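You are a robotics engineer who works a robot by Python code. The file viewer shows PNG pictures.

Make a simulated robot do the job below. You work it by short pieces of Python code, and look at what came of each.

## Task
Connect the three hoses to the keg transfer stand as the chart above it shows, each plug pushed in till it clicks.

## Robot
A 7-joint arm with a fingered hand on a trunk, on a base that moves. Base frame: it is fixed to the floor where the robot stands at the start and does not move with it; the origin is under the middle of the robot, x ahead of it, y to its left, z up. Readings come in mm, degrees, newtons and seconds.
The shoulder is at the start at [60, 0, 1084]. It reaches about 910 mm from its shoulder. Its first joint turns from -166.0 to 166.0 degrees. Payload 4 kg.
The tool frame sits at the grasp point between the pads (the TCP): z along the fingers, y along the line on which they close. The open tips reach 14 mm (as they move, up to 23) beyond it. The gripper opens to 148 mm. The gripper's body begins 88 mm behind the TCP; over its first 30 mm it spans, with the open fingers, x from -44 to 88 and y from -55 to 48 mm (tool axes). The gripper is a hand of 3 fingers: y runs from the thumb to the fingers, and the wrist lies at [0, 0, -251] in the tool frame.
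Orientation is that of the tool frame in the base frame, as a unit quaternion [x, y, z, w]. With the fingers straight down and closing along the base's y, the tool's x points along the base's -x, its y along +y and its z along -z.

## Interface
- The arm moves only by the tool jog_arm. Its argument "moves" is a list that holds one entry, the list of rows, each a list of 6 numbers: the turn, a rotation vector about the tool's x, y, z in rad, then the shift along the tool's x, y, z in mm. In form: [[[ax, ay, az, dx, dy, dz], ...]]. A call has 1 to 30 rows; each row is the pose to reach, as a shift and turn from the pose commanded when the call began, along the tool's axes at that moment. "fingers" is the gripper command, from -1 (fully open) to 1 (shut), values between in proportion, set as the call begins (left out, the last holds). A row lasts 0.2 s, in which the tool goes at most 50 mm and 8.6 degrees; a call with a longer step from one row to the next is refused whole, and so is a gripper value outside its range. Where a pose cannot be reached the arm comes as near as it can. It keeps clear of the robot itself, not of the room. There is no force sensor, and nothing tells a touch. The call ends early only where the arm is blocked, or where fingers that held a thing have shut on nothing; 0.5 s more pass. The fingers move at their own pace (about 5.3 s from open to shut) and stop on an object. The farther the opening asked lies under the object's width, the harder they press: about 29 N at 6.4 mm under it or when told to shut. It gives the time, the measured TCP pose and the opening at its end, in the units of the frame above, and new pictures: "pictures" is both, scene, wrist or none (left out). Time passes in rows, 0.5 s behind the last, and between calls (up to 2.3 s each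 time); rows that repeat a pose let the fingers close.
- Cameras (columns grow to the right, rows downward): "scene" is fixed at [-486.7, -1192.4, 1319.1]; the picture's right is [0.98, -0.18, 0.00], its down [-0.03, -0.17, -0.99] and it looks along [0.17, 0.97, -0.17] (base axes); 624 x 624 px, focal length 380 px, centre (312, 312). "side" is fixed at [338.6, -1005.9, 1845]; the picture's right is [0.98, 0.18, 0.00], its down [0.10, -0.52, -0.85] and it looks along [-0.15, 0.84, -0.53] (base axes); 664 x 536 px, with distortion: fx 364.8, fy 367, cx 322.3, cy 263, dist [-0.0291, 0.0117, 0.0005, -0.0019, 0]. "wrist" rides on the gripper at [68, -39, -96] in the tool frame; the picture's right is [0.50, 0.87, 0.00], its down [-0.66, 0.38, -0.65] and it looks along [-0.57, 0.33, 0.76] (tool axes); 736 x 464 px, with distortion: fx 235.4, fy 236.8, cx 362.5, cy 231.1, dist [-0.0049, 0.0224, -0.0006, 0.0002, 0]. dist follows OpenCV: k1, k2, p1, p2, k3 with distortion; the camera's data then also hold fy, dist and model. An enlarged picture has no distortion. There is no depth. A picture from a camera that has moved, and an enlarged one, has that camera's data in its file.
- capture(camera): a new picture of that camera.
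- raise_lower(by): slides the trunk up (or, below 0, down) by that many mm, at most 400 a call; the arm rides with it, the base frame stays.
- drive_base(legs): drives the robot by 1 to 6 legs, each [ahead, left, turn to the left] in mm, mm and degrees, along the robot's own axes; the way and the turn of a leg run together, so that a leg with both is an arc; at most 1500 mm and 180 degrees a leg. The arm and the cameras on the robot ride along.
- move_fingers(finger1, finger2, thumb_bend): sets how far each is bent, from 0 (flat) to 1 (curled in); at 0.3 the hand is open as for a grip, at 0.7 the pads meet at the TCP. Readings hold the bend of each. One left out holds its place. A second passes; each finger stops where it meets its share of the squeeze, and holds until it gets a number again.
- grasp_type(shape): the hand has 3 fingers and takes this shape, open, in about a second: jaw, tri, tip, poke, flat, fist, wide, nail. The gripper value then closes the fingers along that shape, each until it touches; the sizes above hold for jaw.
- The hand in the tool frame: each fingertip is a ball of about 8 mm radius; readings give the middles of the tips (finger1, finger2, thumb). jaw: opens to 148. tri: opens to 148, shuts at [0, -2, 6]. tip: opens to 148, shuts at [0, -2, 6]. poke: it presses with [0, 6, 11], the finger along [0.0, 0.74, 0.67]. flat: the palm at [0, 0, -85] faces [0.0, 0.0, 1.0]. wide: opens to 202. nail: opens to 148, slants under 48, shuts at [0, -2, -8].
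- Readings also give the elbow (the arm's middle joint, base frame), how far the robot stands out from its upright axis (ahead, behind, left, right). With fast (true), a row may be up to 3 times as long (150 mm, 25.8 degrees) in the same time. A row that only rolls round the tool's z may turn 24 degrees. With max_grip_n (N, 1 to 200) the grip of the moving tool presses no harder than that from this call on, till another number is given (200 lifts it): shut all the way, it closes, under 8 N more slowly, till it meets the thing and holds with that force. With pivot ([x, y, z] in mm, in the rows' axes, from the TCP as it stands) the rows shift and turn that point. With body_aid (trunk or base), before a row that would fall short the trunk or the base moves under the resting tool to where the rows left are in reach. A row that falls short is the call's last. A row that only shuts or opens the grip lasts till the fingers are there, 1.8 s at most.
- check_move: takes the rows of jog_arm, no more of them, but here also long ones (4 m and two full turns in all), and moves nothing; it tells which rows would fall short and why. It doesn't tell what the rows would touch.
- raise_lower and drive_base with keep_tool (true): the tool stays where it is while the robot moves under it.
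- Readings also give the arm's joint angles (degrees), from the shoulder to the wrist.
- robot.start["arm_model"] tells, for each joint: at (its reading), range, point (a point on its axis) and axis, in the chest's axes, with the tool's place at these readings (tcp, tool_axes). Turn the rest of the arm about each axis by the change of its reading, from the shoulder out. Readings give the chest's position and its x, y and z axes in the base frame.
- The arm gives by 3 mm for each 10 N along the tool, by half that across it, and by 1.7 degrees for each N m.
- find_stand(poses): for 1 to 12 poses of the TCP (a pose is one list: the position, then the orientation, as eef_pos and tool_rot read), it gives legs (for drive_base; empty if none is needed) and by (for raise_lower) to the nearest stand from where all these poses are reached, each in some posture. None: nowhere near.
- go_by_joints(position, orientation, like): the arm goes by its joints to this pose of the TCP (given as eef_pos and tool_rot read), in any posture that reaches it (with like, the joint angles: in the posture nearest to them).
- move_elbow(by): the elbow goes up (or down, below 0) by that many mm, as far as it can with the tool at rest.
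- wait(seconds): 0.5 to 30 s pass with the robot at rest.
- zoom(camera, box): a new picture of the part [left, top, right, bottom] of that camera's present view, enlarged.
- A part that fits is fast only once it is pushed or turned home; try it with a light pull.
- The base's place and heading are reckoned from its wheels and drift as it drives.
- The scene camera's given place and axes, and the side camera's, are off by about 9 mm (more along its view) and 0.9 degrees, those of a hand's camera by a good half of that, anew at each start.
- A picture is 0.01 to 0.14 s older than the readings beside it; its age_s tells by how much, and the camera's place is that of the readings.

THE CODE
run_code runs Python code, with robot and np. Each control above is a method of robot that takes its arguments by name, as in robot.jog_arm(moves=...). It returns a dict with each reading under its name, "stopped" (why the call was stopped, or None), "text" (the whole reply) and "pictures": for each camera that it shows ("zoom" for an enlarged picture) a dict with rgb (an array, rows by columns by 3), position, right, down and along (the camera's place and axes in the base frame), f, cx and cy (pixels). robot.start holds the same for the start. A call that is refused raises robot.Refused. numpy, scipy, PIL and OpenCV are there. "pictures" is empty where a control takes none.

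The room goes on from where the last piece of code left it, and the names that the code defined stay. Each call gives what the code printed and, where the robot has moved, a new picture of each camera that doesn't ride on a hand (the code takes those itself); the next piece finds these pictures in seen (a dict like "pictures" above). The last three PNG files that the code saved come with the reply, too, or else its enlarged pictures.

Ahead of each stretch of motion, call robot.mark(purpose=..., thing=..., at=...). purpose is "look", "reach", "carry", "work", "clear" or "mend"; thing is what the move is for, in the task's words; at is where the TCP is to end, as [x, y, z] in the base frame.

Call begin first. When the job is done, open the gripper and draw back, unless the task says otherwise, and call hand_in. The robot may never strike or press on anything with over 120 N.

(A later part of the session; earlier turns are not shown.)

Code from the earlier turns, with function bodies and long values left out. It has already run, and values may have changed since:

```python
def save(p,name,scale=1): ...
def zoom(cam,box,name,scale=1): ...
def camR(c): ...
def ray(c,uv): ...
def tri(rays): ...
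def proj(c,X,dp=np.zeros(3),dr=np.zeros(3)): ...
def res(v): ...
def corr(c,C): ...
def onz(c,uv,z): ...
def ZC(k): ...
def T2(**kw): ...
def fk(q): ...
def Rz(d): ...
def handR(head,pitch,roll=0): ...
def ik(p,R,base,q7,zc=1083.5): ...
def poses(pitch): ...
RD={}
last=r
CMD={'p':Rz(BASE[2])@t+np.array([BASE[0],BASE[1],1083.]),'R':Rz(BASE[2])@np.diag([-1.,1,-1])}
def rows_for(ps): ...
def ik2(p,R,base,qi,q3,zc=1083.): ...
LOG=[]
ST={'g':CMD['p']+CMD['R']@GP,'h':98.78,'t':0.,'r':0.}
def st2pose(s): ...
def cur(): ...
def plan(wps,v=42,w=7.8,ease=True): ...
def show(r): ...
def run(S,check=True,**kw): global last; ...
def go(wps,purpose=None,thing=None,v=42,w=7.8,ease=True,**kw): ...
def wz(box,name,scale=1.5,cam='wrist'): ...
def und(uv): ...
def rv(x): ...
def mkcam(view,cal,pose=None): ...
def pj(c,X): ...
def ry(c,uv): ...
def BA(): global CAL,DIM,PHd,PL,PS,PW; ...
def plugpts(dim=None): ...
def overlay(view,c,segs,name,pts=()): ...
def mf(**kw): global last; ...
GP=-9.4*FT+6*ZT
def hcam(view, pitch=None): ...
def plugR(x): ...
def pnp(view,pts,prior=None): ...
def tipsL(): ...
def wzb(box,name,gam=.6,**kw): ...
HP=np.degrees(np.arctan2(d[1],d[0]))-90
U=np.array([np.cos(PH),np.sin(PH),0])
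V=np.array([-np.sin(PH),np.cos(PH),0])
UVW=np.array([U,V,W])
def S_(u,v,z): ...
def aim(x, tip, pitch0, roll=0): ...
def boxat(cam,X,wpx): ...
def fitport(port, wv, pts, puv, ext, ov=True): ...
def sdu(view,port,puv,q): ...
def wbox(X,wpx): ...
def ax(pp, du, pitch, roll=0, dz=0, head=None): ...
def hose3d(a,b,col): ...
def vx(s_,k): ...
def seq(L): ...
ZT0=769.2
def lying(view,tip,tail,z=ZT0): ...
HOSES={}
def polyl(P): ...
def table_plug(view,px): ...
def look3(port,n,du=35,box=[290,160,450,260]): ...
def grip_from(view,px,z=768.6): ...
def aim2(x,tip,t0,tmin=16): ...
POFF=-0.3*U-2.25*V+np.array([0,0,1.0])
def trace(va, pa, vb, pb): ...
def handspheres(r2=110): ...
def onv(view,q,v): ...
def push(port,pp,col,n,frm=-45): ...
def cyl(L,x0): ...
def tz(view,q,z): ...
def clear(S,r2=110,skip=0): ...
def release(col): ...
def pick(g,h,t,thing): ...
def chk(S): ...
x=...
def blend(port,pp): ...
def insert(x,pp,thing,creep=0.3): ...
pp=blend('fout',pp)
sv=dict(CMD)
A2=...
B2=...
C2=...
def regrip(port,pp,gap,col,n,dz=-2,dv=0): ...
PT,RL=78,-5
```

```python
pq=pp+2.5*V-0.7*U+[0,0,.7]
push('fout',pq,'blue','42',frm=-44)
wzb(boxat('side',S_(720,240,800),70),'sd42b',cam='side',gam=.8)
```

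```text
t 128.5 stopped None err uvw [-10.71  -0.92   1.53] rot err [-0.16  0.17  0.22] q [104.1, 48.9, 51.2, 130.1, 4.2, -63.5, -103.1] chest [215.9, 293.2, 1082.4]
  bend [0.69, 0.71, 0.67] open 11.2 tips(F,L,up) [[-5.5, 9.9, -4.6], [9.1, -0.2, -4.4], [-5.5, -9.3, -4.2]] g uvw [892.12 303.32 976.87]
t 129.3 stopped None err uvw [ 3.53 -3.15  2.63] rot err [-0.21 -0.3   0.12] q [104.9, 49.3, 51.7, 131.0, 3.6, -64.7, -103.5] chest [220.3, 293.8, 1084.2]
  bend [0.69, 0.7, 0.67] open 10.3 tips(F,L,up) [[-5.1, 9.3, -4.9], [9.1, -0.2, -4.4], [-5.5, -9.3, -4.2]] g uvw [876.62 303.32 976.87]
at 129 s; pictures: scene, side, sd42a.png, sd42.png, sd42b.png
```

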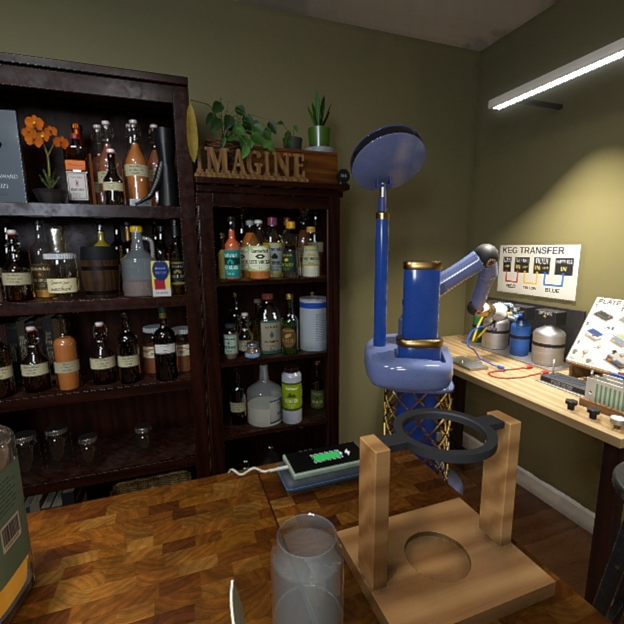

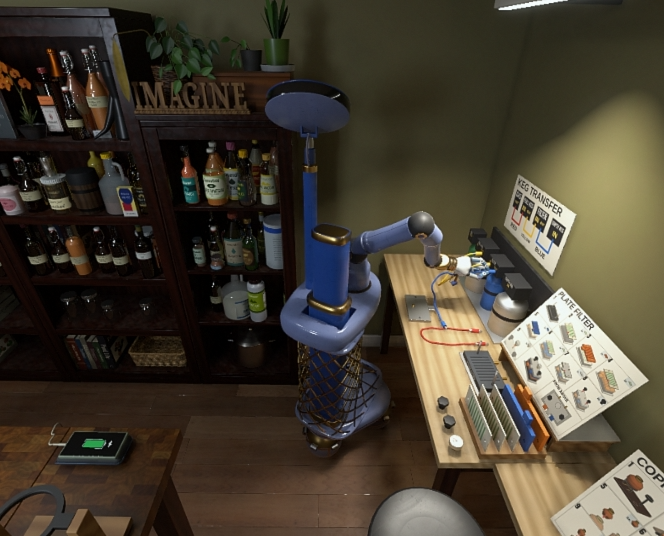

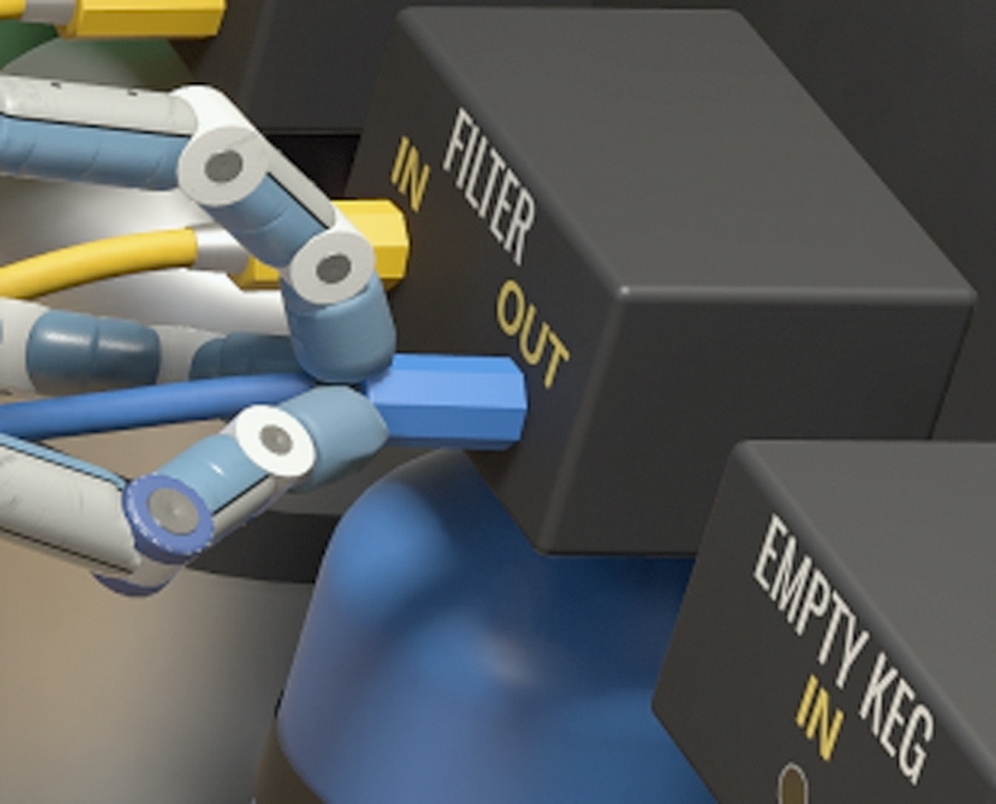

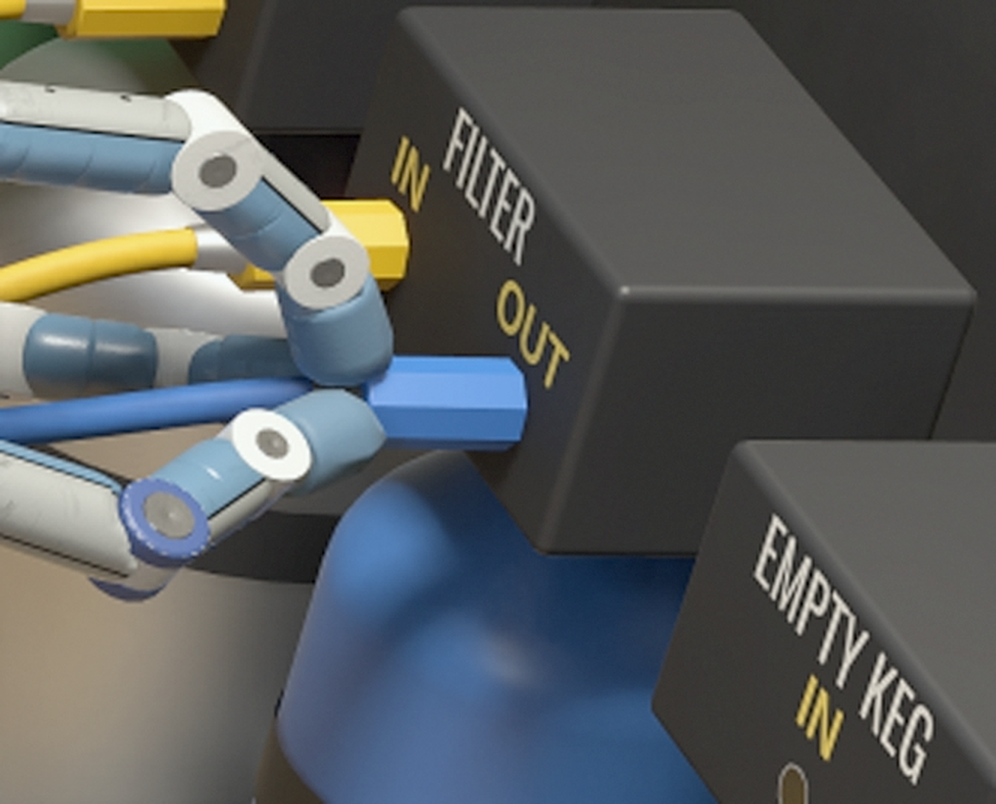

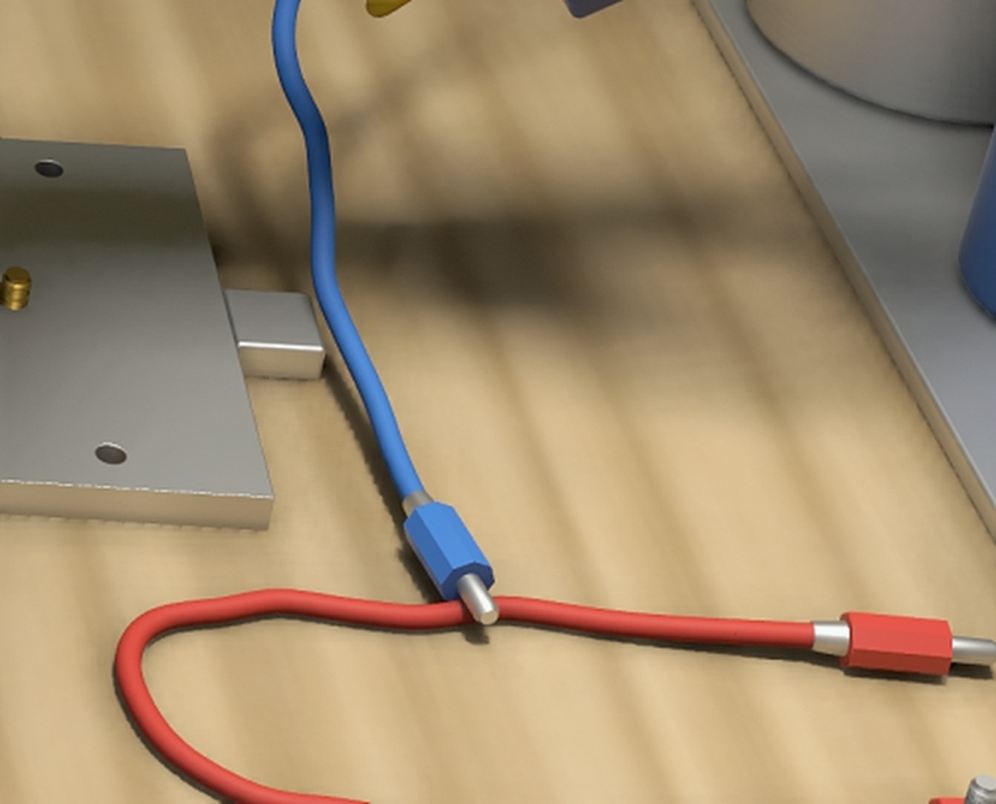

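```python
a=tz('sd42b',(489,617),773.5);b=tz('sd42b',(413,497),769.5);d=a-b;print(a,b,np.linalg.norm(d));h=np.degrees(np.arctan2(d[1],d[0]))+HP
g=UVW.T@(b+d*21/57)+POFF*[1,1,0];g[2]=ZT0;print(h,UVW@g,tz('sd42b',(272,497),774))
HOSES['b']=polyl([(919,304,985),(860,304,985),(820,315,972),(775,340,950),(735,385,915),(700,420,870),(680,405,826),(686,367,810),(689,324,782),(693,270,772)])
WP=[(S_(860,302,1075),HP,50,-3),(S_(740,200,1070),-45,27),(g+[0,0,150],h,25),(g+[0,0,40],h,25)]
c=clear(plan(WP),skip=2);print(chk(plan(WP)));assert min(c.values())>0
release('blue')
go(WP,'reach','second blue hose plug')
wzb(wbox(g,220)+np.array([0,20,0,20]),'w43',gam=.7)
```

```text
[704.8  166.14 773.5 ] [698.7  227.96 769.5 ] 62.24130646687017
-75.32178546484809 [700.65 202.93 769.2 ] [650.94 222.03 774.  ]
19 rows; clearance {'table': (38, 18), 'plate': (17, 18), 'yb': (31, 17), 'b': (30, 2)}
every row is in reach
t 130.6 stopped None err uvw [ 0.01 -1.07  0.23] rot err [-0.19  0.24 -0.09] q [105.1, 49.0, 51.8, 131.6, 4.0, -64.7, -103.5] chest [219.2, 294.1, 1083.6]
  bend [0.61, 0.37, 0.61] open 27.7 tips(F,L,up) [[-11.8, 20.1, -6.0], [69.4, -1.0, -9.5], [-13.2, -20.9, -5.4]] g uvw [876.62 303.32 976.87]
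t 135.0 stopped None err uvw [-0.66 -1.29  1.39] rot err [-0.22  0.09 -0.02] q [84.3, 41.5, 28.5, 118.6, 109.0, -46.6, -97.0] chest [220.5, 293.8, 1082.9]
  bend [0.61, 0.02, 0.61] open 27.6 tips(F,L,up) [[-11.8, 20.1, -6.0], [112.1, 0.2, 12.7], [-13.2, -20.9, -5.4]] g uvw [700.65 202.93 809.2 ]
at 135 s; pictures: scene, side, w43.png
```

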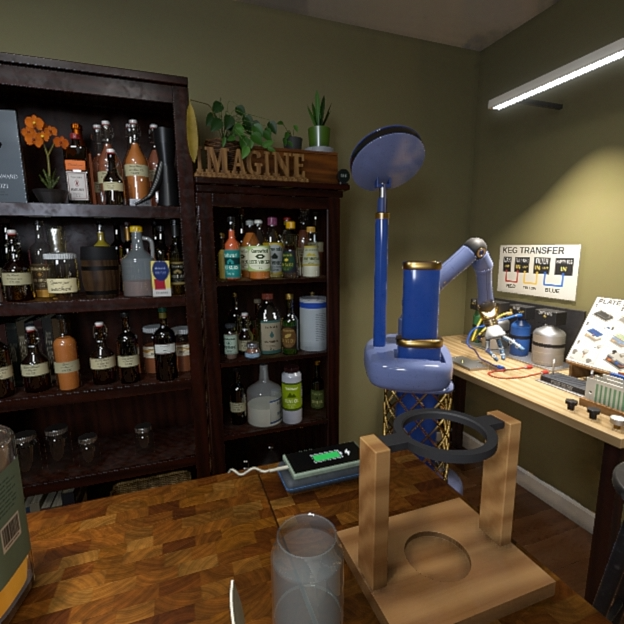

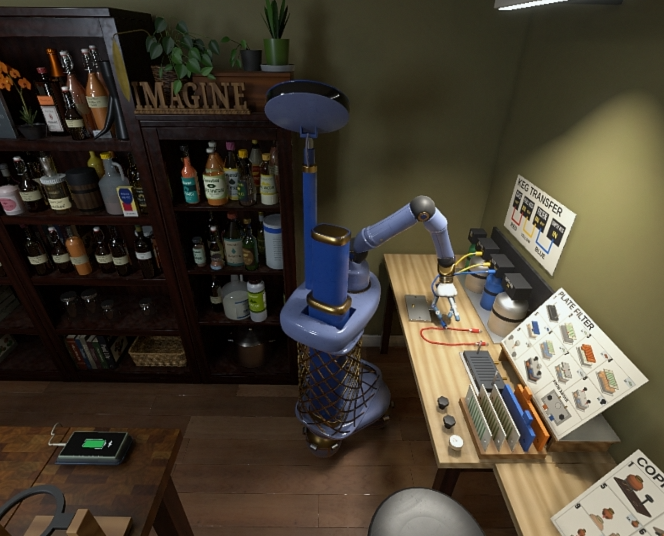

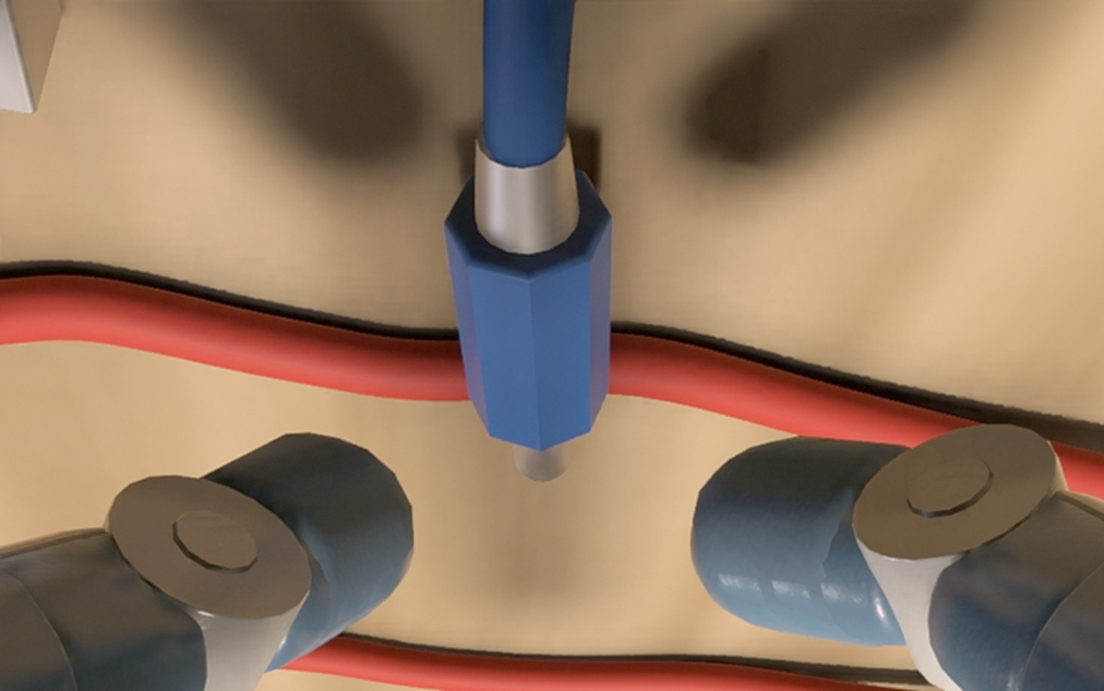

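```python
print(DIM,GP,ST)
pts=[(vx(2,4),(541,451)),(vx(2,5),(490,435)),(vx(2,3),(591,432)),(vx(2,6),(469,397)),(vx(2,2),(610,390)),(vx(1,4),(528,281)),(vx(1,5),(469,265)),(vx(1,3),(587,262)),(vx(1,6),(444,221)),(vx(1,2),(612,217))]
x=pnp('w43',pts);print(x)
```

```text
[10.39 39.68 57.5   8.31] [ 8.14 -4.7   6.  ] {'g': array([660.03, 310.57, 809.2 ]), 'h': np.float64(-75.32178546484809), 't': np.float64(25.0), 'r': np.float64(0.0)}
plug x,y,z,yaw,noseup,roll [  5.58  -2.45 -38.71   2.41   0.28  -1.12] rms 0.97
[  5.58  -2.45 -38.71   2.41   0.28  -1.12]
at 135 s; pictures: none, as the robot has not moved
```

```python
wzb(wbox(S_(700.65,202.93,769),200)+np.array([0,25,0,25]),'w43b',gam=.7)
wzb([0,0,736,464],'wfull',gam=.7)
wzb(boxat('side',S_(760,250,850),220),'sdfull',cam='side',gam=.7)
```

```text
at 135 s; pictures: w43b.png, wfull.png, sdfull.png
```

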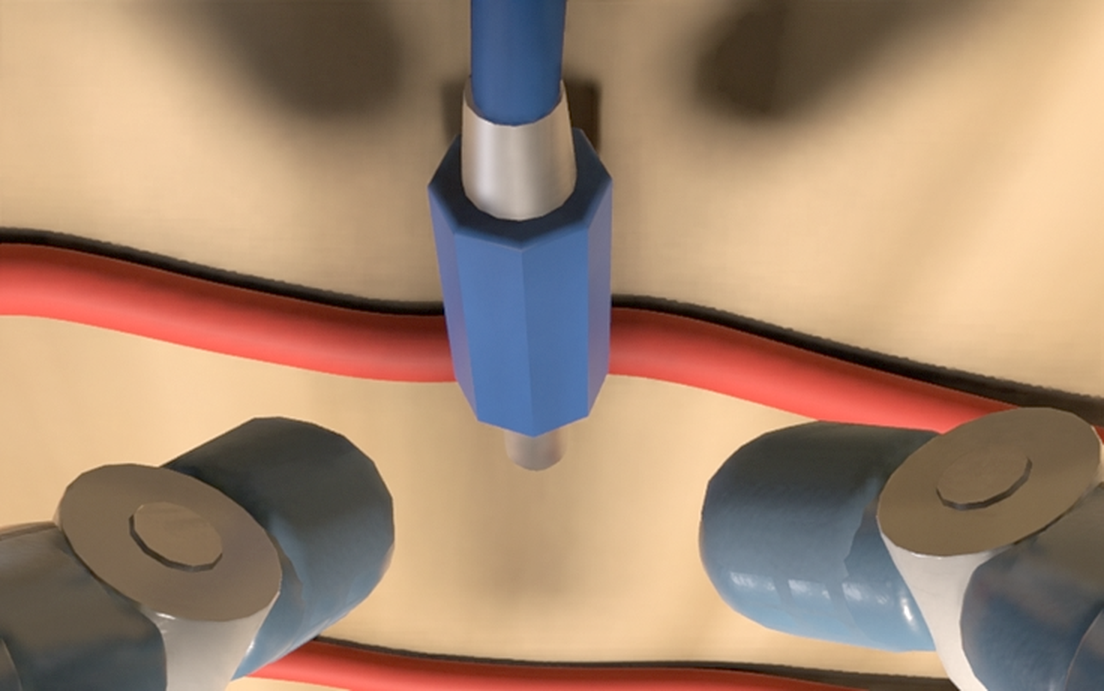

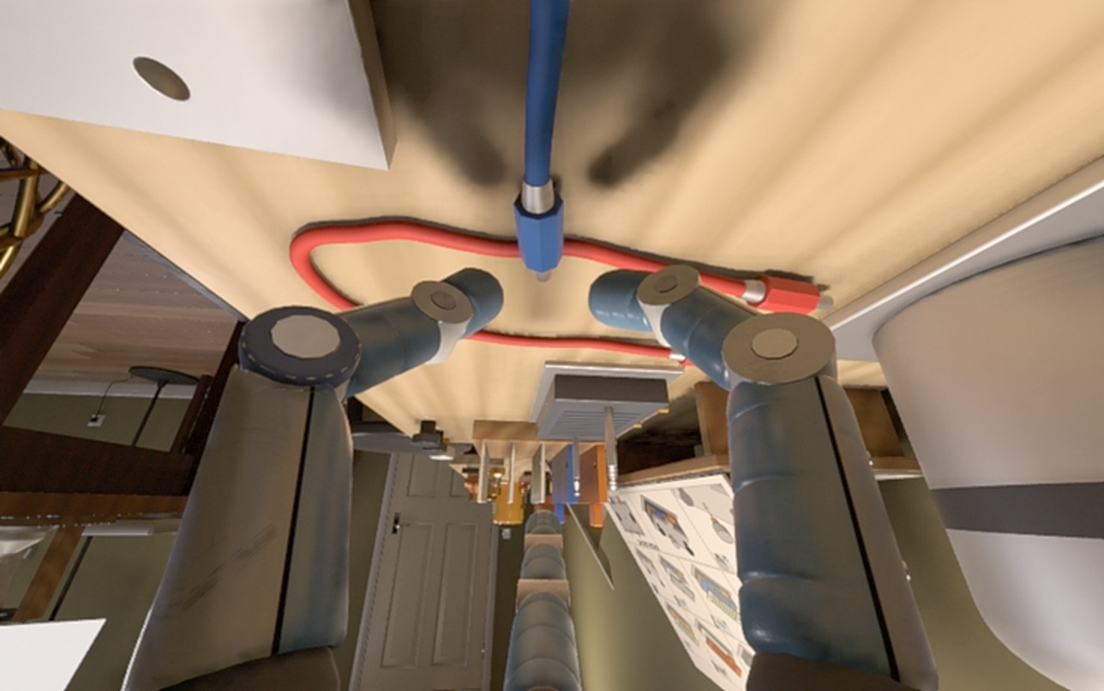

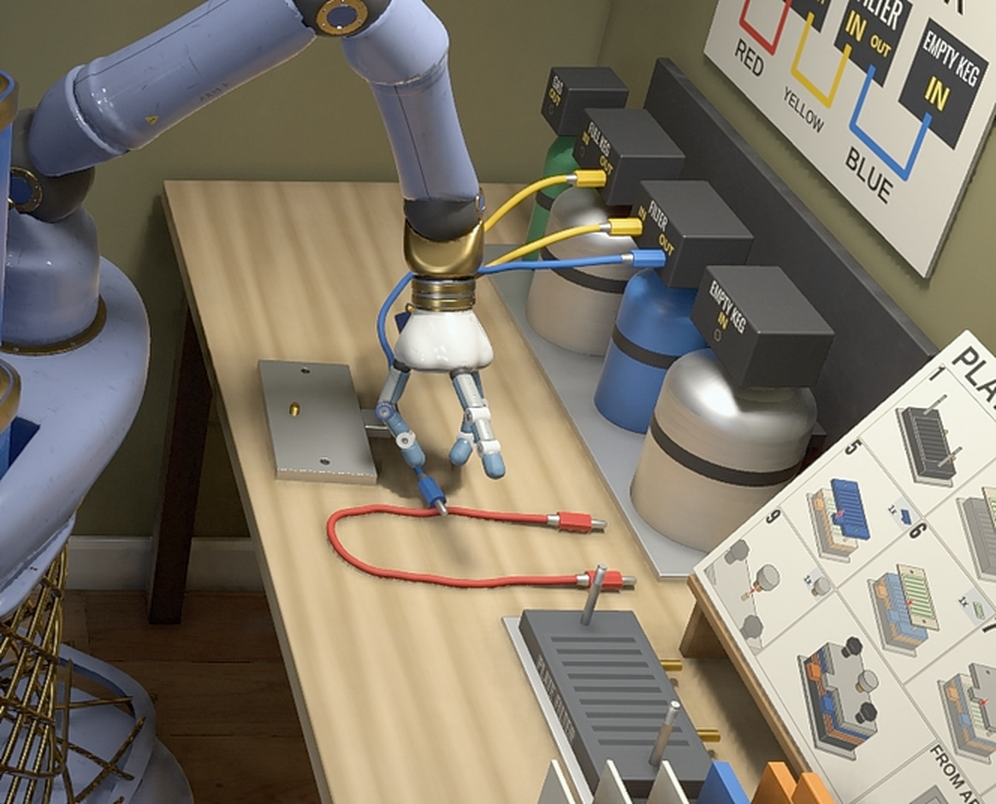

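```python
g=ST['g']+Rz(ST['h'])@x[:3];h=ST['h']+x[3];g[2]=769.4;print(UVW@g,h)
x0=np.array([0,0,0,0,3,0.])
T=aim2(x0,PW['ekin']+POFF-20*U,25);print(UVW@T[0],T[1:])
WP=[(g+[0,0,60],h,25),(S_(725,190,930),-25,25),(S_(790,174,992),T[1],T[2]),T]
print(HOSES.keys())
S=plan(WP,v=38);clear(S);print(chk(S))
print(robot.check_move(moves=[rows_for([st2pose(s) for s in S[:30]])])['text'])
```

```text
[698.76 197.14 769.4 ] -72.9146377109452
[862.61 172.54 985.28] (np.float64(9.046018519742816), np.float64(21.999999999979767), 0)
dict_keys(['ya', 'yb', 'b'])
14 rows; clearance {'heads': (10, 13), 'plate': (31, 0), 'kegs': (41, 13), 'yb': (36, 0)}
would fall short: row 10, 11, 12, 13, 14 (row 10: joint 7 at its end (1 is at the shoulder); short by 13.0 mm and 5.0 degrees; another posture of the arm reaches the last pose; with body_aid the robot looks for a place from which the rows are in reach)
would fall short: row 10, 11, 12, 13, 14 (row 10: joint 7 at its end (1 is at the shoulder); short by 13.0 mm and 5.0 degrees; another posture of the arm reaches the last pose; with body_aid the robot looks for a place from which the rows are in reach)
fingertips at the last pose, as now bent (base frame): [[819.0, 324.0, 985.0], [929.0, 321.0, 1049.0], [825.0, 282.0, 985.0]]
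at 135 s; pictures: scene, side
```

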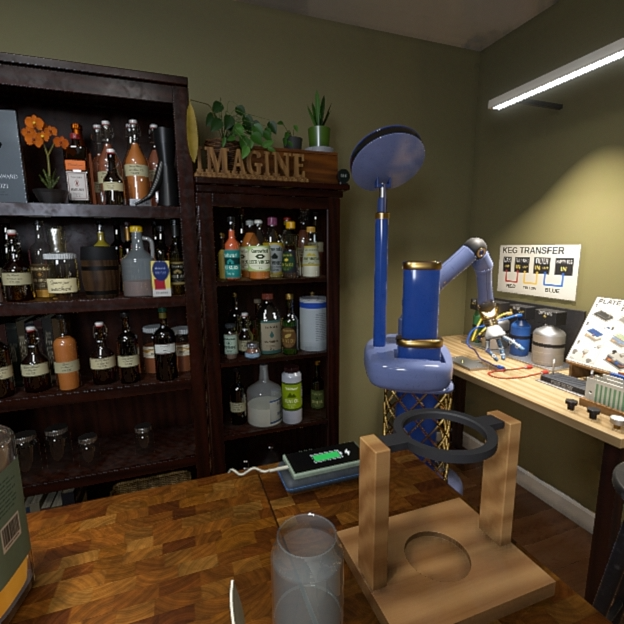

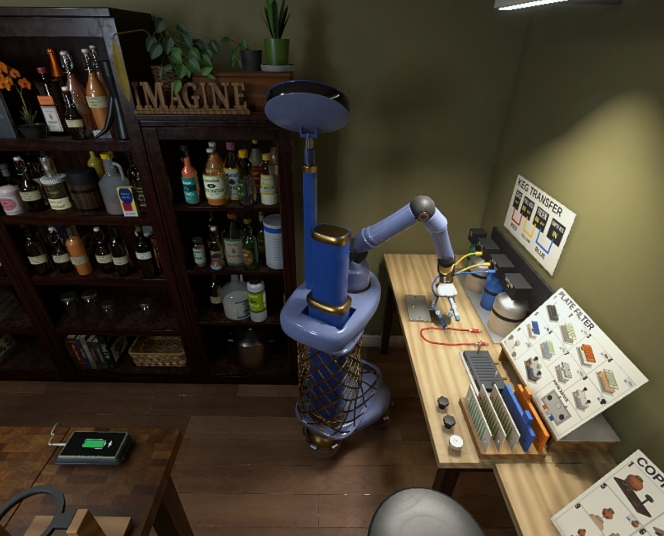

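```python
import types
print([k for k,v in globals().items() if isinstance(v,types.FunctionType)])
print(robot.start['arm_model'])
for c,r in LOG[-16:]:
    print(r['clock'],(UVW@np.array(r['eef_pos'])).round(),r['joint angles'],r['elbow'] if 'elbow' in r else '')
print({k:v for k,v in last.items() if k not in('pictures','text')})
```

```text
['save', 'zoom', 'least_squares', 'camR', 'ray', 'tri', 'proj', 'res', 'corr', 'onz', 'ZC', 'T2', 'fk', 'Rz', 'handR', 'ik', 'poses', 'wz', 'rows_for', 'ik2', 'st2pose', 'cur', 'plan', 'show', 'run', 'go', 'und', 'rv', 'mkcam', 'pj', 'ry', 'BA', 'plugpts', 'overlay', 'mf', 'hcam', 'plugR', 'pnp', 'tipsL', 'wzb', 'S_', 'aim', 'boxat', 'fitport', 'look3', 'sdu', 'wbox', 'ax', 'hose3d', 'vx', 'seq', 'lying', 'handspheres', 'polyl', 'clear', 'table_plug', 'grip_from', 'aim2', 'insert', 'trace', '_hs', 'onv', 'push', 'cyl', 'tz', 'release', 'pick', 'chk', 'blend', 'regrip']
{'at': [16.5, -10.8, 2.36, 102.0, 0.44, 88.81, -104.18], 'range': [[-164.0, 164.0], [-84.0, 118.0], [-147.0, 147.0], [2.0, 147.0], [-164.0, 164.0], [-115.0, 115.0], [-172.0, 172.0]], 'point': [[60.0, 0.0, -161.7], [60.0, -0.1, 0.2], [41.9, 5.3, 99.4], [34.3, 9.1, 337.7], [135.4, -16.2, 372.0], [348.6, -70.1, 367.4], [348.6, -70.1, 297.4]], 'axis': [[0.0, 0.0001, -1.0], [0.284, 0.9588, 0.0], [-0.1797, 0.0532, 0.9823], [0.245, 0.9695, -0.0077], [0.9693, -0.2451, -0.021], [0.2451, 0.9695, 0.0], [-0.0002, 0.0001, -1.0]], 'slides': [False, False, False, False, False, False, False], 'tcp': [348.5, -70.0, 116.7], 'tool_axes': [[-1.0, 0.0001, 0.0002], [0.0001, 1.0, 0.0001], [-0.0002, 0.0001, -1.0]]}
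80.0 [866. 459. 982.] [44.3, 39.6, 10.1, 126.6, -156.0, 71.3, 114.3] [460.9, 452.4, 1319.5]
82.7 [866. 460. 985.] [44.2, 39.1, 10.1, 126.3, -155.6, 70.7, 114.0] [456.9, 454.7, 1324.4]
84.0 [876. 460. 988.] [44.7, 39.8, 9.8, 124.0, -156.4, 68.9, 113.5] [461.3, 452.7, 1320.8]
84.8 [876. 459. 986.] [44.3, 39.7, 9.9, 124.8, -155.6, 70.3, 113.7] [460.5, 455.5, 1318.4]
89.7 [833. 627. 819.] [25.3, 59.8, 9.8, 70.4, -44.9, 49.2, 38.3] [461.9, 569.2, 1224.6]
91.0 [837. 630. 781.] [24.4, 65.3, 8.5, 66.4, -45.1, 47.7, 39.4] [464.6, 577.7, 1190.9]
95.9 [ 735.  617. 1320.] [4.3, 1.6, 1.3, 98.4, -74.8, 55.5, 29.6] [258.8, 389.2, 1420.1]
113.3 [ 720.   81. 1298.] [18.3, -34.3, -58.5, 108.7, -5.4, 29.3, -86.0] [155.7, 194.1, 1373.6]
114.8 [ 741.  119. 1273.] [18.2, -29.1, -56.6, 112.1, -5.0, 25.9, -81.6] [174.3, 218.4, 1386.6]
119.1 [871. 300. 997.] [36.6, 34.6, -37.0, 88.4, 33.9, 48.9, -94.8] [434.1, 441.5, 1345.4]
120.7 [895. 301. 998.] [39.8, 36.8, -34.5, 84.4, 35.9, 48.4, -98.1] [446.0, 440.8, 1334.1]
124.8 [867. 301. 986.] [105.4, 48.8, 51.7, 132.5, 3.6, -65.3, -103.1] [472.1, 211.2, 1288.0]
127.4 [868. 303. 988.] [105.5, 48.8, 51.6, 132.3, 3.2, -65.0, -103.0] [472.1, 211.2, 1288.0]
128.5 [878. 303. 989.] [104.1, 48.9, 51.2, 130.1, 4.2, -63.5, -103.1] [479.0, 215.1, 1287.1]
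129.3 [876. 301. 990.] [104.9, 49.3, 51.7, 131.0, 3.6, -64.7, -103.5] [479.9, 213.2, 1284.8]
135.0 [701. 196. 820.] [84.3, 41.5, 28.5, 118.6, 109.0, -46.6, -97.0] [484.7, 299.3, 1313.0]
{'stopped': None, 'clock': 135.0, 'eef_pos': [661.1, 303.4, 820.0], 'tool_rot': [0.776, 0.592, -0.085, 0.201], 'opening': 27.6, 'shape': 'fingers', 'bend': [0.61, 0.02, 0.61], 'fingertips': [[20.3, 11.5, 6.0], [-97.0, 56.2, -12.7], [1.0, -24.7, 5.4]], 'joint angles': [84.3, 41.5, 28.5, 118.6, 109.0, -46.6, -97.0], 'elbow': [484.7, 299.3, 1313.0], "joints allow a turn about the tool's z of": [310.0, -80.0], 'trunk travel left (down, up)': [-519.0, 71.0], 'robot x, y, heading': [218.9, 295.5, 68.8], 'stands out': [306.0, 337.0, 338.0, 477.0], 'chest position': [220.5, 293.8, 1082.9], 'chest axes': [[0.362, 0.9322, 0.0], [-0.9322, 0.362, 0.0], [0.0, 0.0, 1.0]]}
at 135 s; pictures: none, as the robot has not moved
```

```python
r=robot.check_move(moves=[rows_for([st2pose(s) for s in S[:8]])]);print({k:v for k,v in r.items() if k!='pictures'})
for pm in (35,45,55,65):
  for hm in(-20,0,15):
    WP=[(g+[0,0,50],h+8,28),(S_(725,185,860),hm,pm),(S_(775,174,992),T[1],T[2]+8),T]
    S=plan(WP,v=38);print(pm,hm,len(S),S[:,4].max().round(),chk(S)[:120])
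```

```text
{'stopped': None, 'text': 'every row is in reach\nfingertips at the last pose, as now bent (base frame): [[703.0, 319.0, 935.0], [794.0, 262.0, 1004.0], [687.0, 280.0, 935.0]]', 'every row is in reach': '', 'fingertips at the last pose, as now bent (base frame)': [[703.0, 319.0, 935.0], [794.0, 262.0, 1004.0], [687.0, 280.0, 935.0]]}
35 -20 15 33.0 every row is in reach
35 0 16 34.0 every row is in reach
35 15 18 34.0 every row is in reach
45 -20 15 41.0 every row is in reach
45 0 17 41.0 every row is in reach
45 15 18 41.0 every row is in reach
55 -20 16 48.0 every row is in reach
55 0 17 48.0 every row is in reach
55 15 18 48.0 every row is in reach
65 -20 17 56.0 every row is in reach
65 0 18 56.0 would fall short: row 10, 11 (row 10: joint 4 at its end (1 is at the shoulder); short by 5.0 mm and 4.0 degrees; anothe
65 15 19 56.0 would fall short: row 10, 11, 12 (row 10: joint 4 at its end (1 is at the shoulder); short by 3.0 mm and 3.0 degrees; an
at 135 s; pictures: scene, side
```

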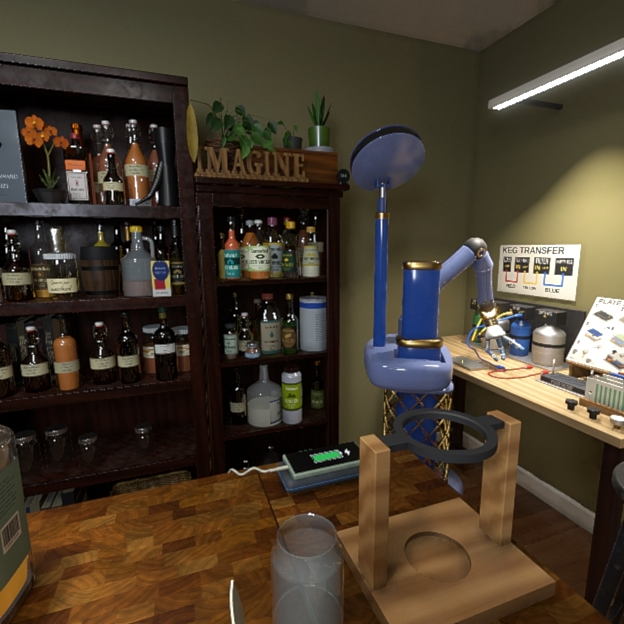

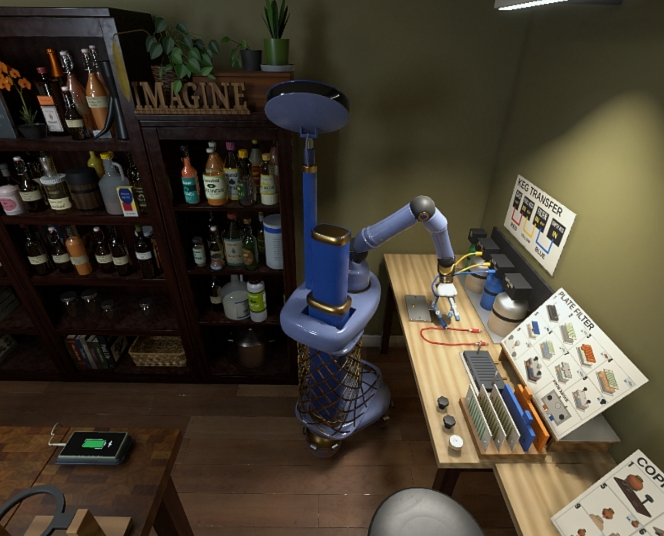

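```python
pick(g,h,25,'second plug of the blue hose')
wzb([280,140,460,260],'w44',gam=.8)
```

```text
t 136.1 stopped None err uvw [ 1.16 -3.36  1.89] rot err [-0.3   0.18 -0.11] q [82.5, 46.6, 24.7, 118.5, 101.4, -43.1, -92.3] chest [220.4, 293.8, 1083.0]
  bend [0.61, 0.02, 0.61] open 27.2 tips(F,L,up) [[-11.8, 20.1, -6.0], [112.1, 0.2, 12.7], [-11.8, -21.2, -5.7]] g uvw [698.76 197.14 769.4 ]
t 137.4 stopped None err uvw [ 0.94 -2.21  3.59] rot err [-0.07  0.17 -0.19] q [82.5, 46.4, 24.8, 118.5, 101.5, -43.1, -92.3] chest [220.4, 293.9, 1083.0]
  bend [0.64, 0.02, 0.68] open 13.7 tips(F,L,up) [[-5.9, 13.1, -9.7], [112.1, 0.2, 12.7], [-8.7, -15.1, -9.2]] g uvw [698.76 197.14 769.4 ]
[[  4.71  13.12  -1.89]
 [102.22   0.17  68.3 ]
 [  1.99 -15.07  -2.6 ]]
at 137 s; pictures: scene, side, w44.png
```

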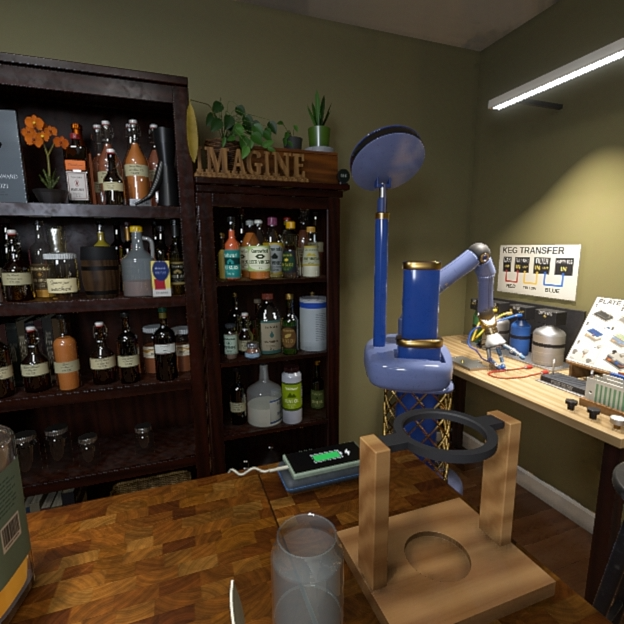

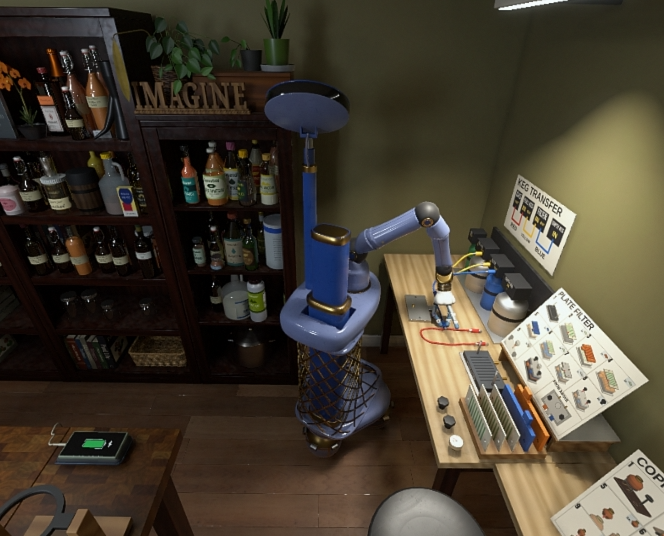

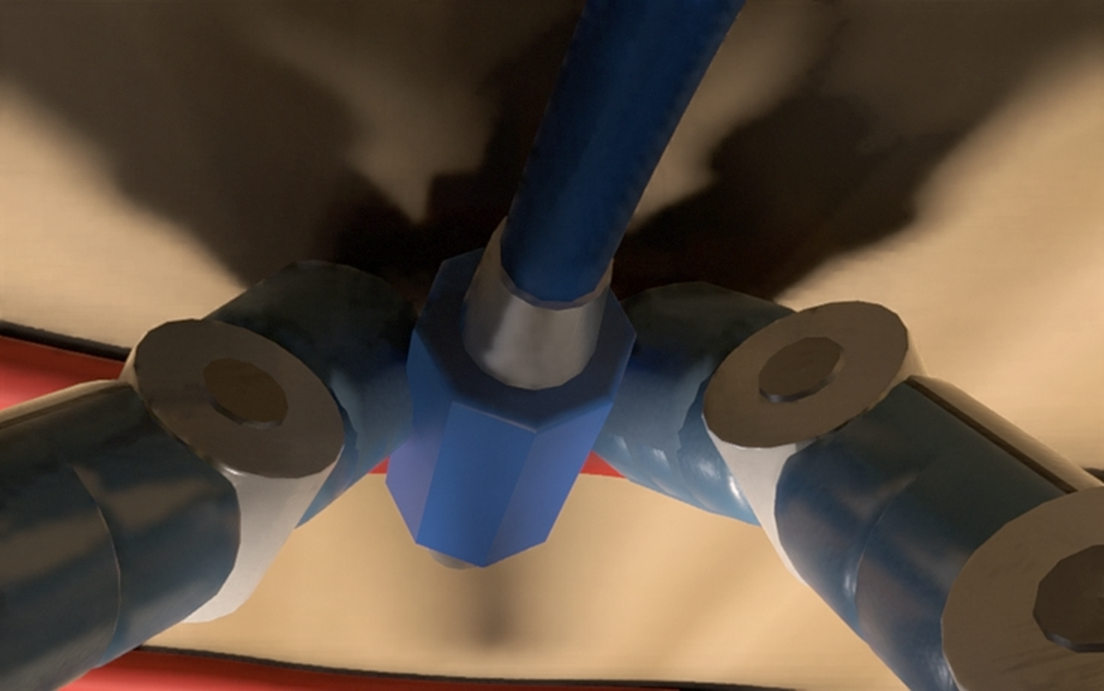

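```python
pts=[(vx(2,4),(482,567)),(vx(2,5),(416,542)),(vx(2,3),(546,541)),(vx(2,6),(386,482)),(vx(1,4),(535,430)),(vx(1,5),(452,401)),(vx(1,3),(612,400)),(vx(1,6),(412,333)),(vx(1,2),(636,333)),(vx(1,7),(443,262))]
x=pnp('w44',pts)
x1=x.copy();x1[4]+=2
T=aim2(x1,PW['ekin']+POFF-20*U,25);print(UVW@T[0],T[1:])
for pm,hm in((45,0),(42,-10),(48,-10)):
    WP=[(g+[0,0,60],h+4,27),(S_(725,185,865),hm,pm),(S_(775,168,995),T[1],T[2]+8),T]
    S=plan(WP,v=38);clear(S,skip=2);print(chk(S))
```

```text
plug x,y,z,yaw,noseup,roll [ 3.58 -0.03 -0.17 -8.44 -1.54 -5.19] rms 1.2
[859.06 172.04 985.48] (np.float64(17.488828880042554), np.float64(24.53004604390703), 0)
17 rows; clearance {'heads': (14, 16), 'plate': (37, 2), 'kegs': (42, 16)}
every row is in reach
16 rows; clearance {'heads': (14, 15), 'plate': (40, 2), 'kegs': (42, 15)}
every row is in reach
16 rows; clearance {'heads': (14, 15), 'plate': (39, 2), 'kegs': (42, 15)}
every row is in reach
at 137 s; pictures: scene, side
```

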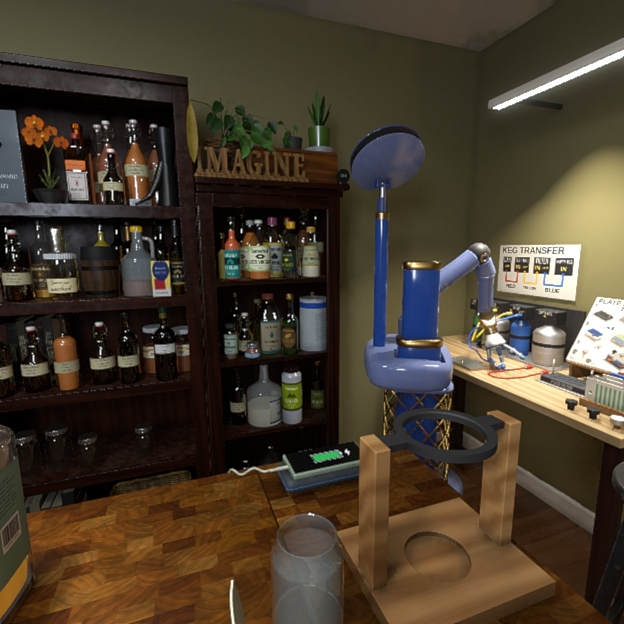

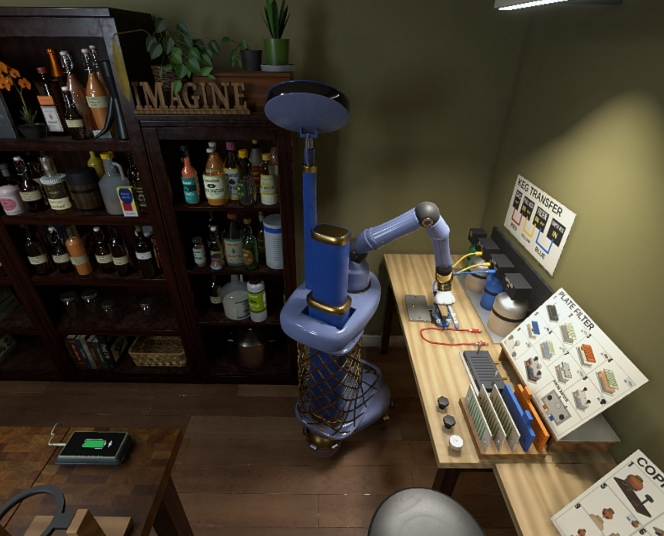

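```python
WP=[(g+[0,0,65],h+4,27),(S_(740,185,880),-10,45),(S_(785,168,995),T[1],T[2]+8),T]
S=plan(WP,v=38);c_=clear(S,skip=2);t_=chk(S);print(t_)
assert t_.startswith('every') and min(v for k,v in c_.items() if k!='b')>8
go(WP,'carry','second plug of the blue hose to EMPTY KEG IN',v=38)
look3('ekin','45',40)
```

```text
16 rows; clearance {'heads': (14, 15), 'plate': (43, 2), 'kegs': (42, 15)}
every row is in reach
t 141.1 stopped None err uvw [ 0.86 -1.55  0.46] rot err [ 0.08  0.03 -0.05] q [92.5, 30.7, 20.7, 91.7, -0.2, 36.9, -85.2] chest [220.5, 293.7, 1082.9]
  bend [0.64, 0.02, 0.68] open 14.0 tips(F,L,up) [[-7.2, 14.0, -11.1], [112.1, 0.2, 12.7], [-8.7, -15.1, -9.2]] g uvw [859.06 172.04 985.48]
at 142 s; pictures: scene, side, sd45.png, sc45.png, w45.png
```

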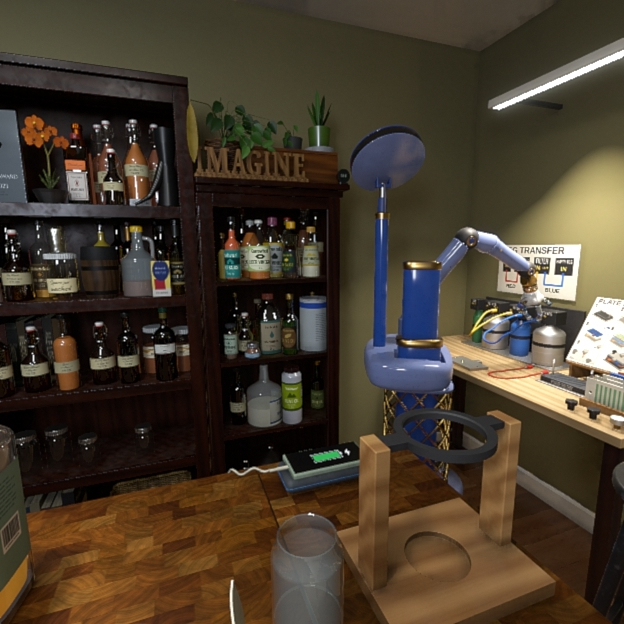

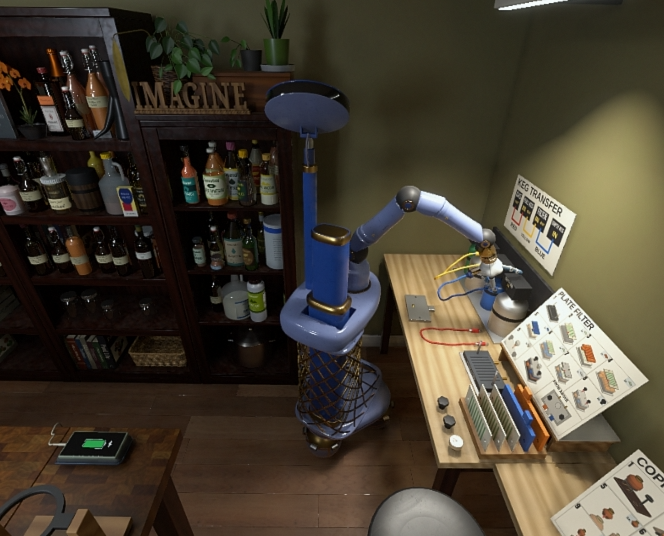

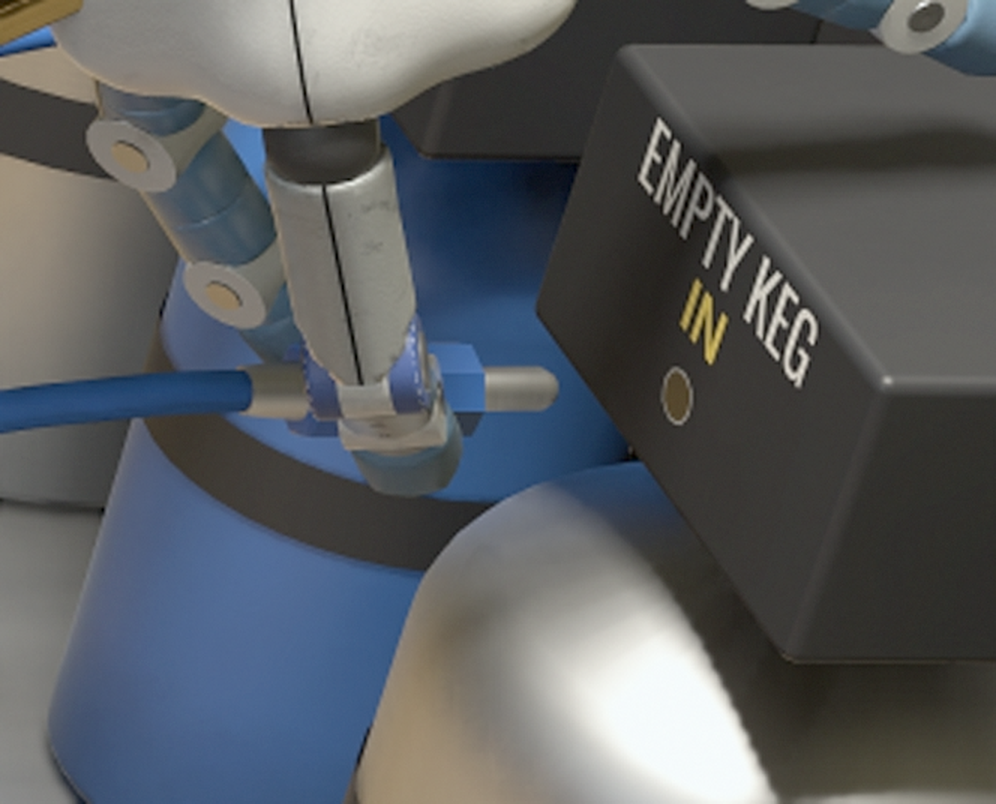

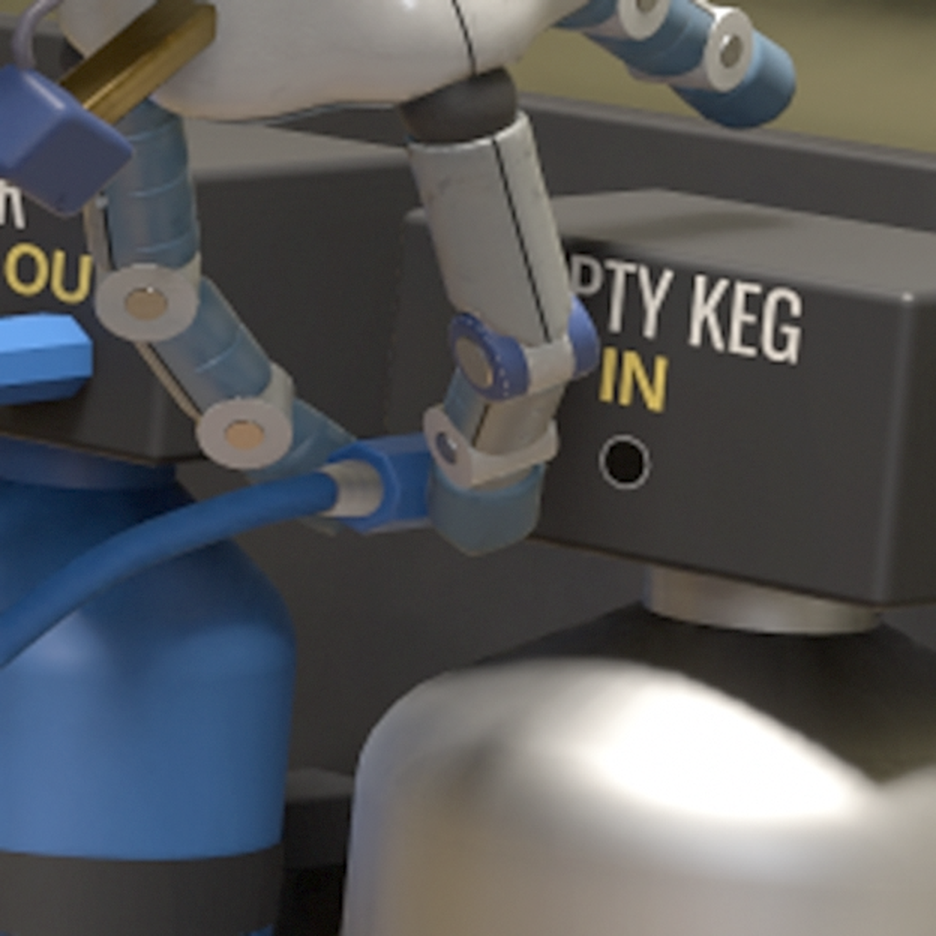

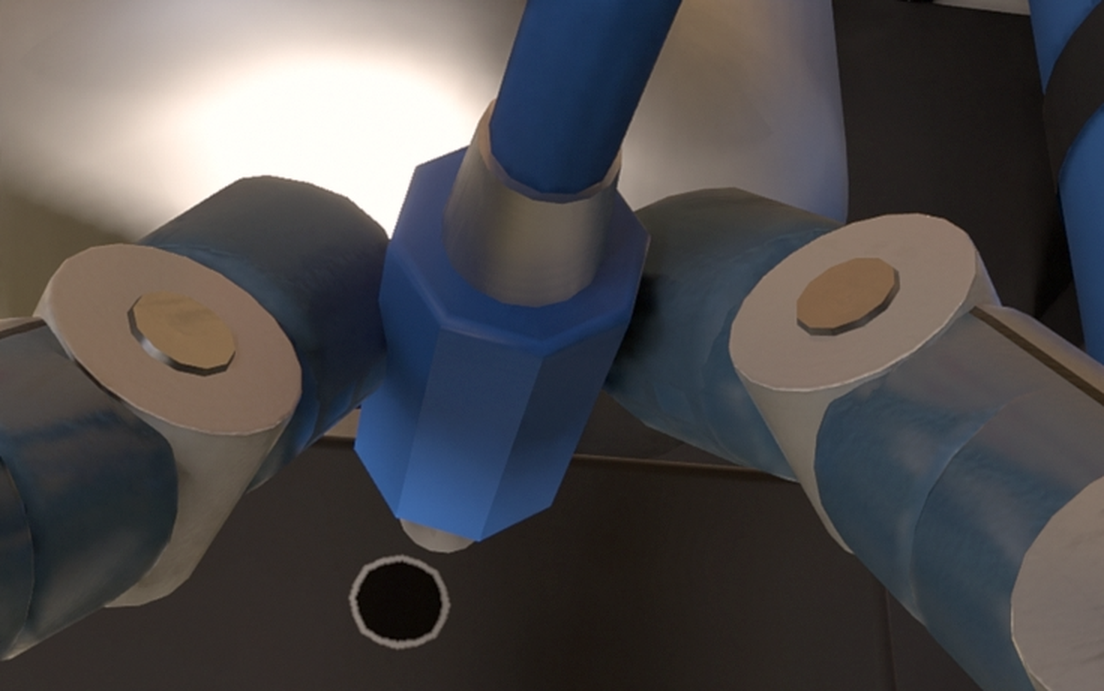

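```python
HOSES.pop('b',None)
pts=[(vx(2,4),(480,542)),(vx(2,5),(396,517)),(vx(2,3),(552,506)),(vx(2,6),(355,450)),(vx(1,4),(545,355)),(vx(1,5),(441,330)),(vx(1,3),(634,313)),(vx(1,6),(389,247)),(vx(1,2),(650,233)),(vx(1,7),(416,166))]
x,pp=fitport('ekin','w45',pts,(399.5,601.5),[('sd45',(677,396),[(57.5,(560,388)),(44,(485,390)),(1.5,(250,392))]),('sc45',(625,462),[(0,(325,493))])])
pp=blend('ekin',pp)
```

```text
plug [ 2.26  0.03 -0.35 -8.35  1.   -9.74] cost 6.1 rot [-0.02 -0.08  0.47]
tip-port uvw [-20.73   1.34   0.7 ] yaw err 0.1 port offset uvw [-0.89 -3.67  0.78]
[ 0.08 -0.45  0.53  0.28 -0.34 -0.53 -0.04  0.02  0.16  0.45  0.46 -0.87 -0.69  0.82 -0.22 -0.1   0.2   0.02 -0.63 -0.06  0.52  0.24 -0.71 -1.75  0.39 -0.05
 -0.21  1.16  0.23  0.19  0.37 -0.7   0.43  0.1  -1.46  0.11]
offset used [ 0.11 -3.11  0.84]
at 142 s; pictures: none, as the robot has not moved
```

```python
pp=pp-0.2*V
insert(x,pp,'second blue plug into EMPTY KEG IN')
look3('ekin','46',10)
```

```text
left tilt 0.0 from -21.733920584413706
6 rows; clearance {'heads': (12, 0), 'kegs': (26, 5)}
t 143.3 stopped None err uvw [-2.73 -1.36  1.06] rot err [ 0.09  0.25 -0.02] q [88.5, 36.2, 18.5, 81.4, -2.5, 42.6, -82.4] chest [220.2, 293.7, 1082.9]
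  bend [0.64, 0.02, 0.68] open 13.9 tips(F,L,up) [[-8.2, 12.8, -11.8], [112.1, 0.2, 12.7], [-8.7, -15.1, -9.2]] g uvw [892.3  171.13 985.52]
at 144 s; pictures: scene, side, sd46.png, sc46.png, w46.png
```

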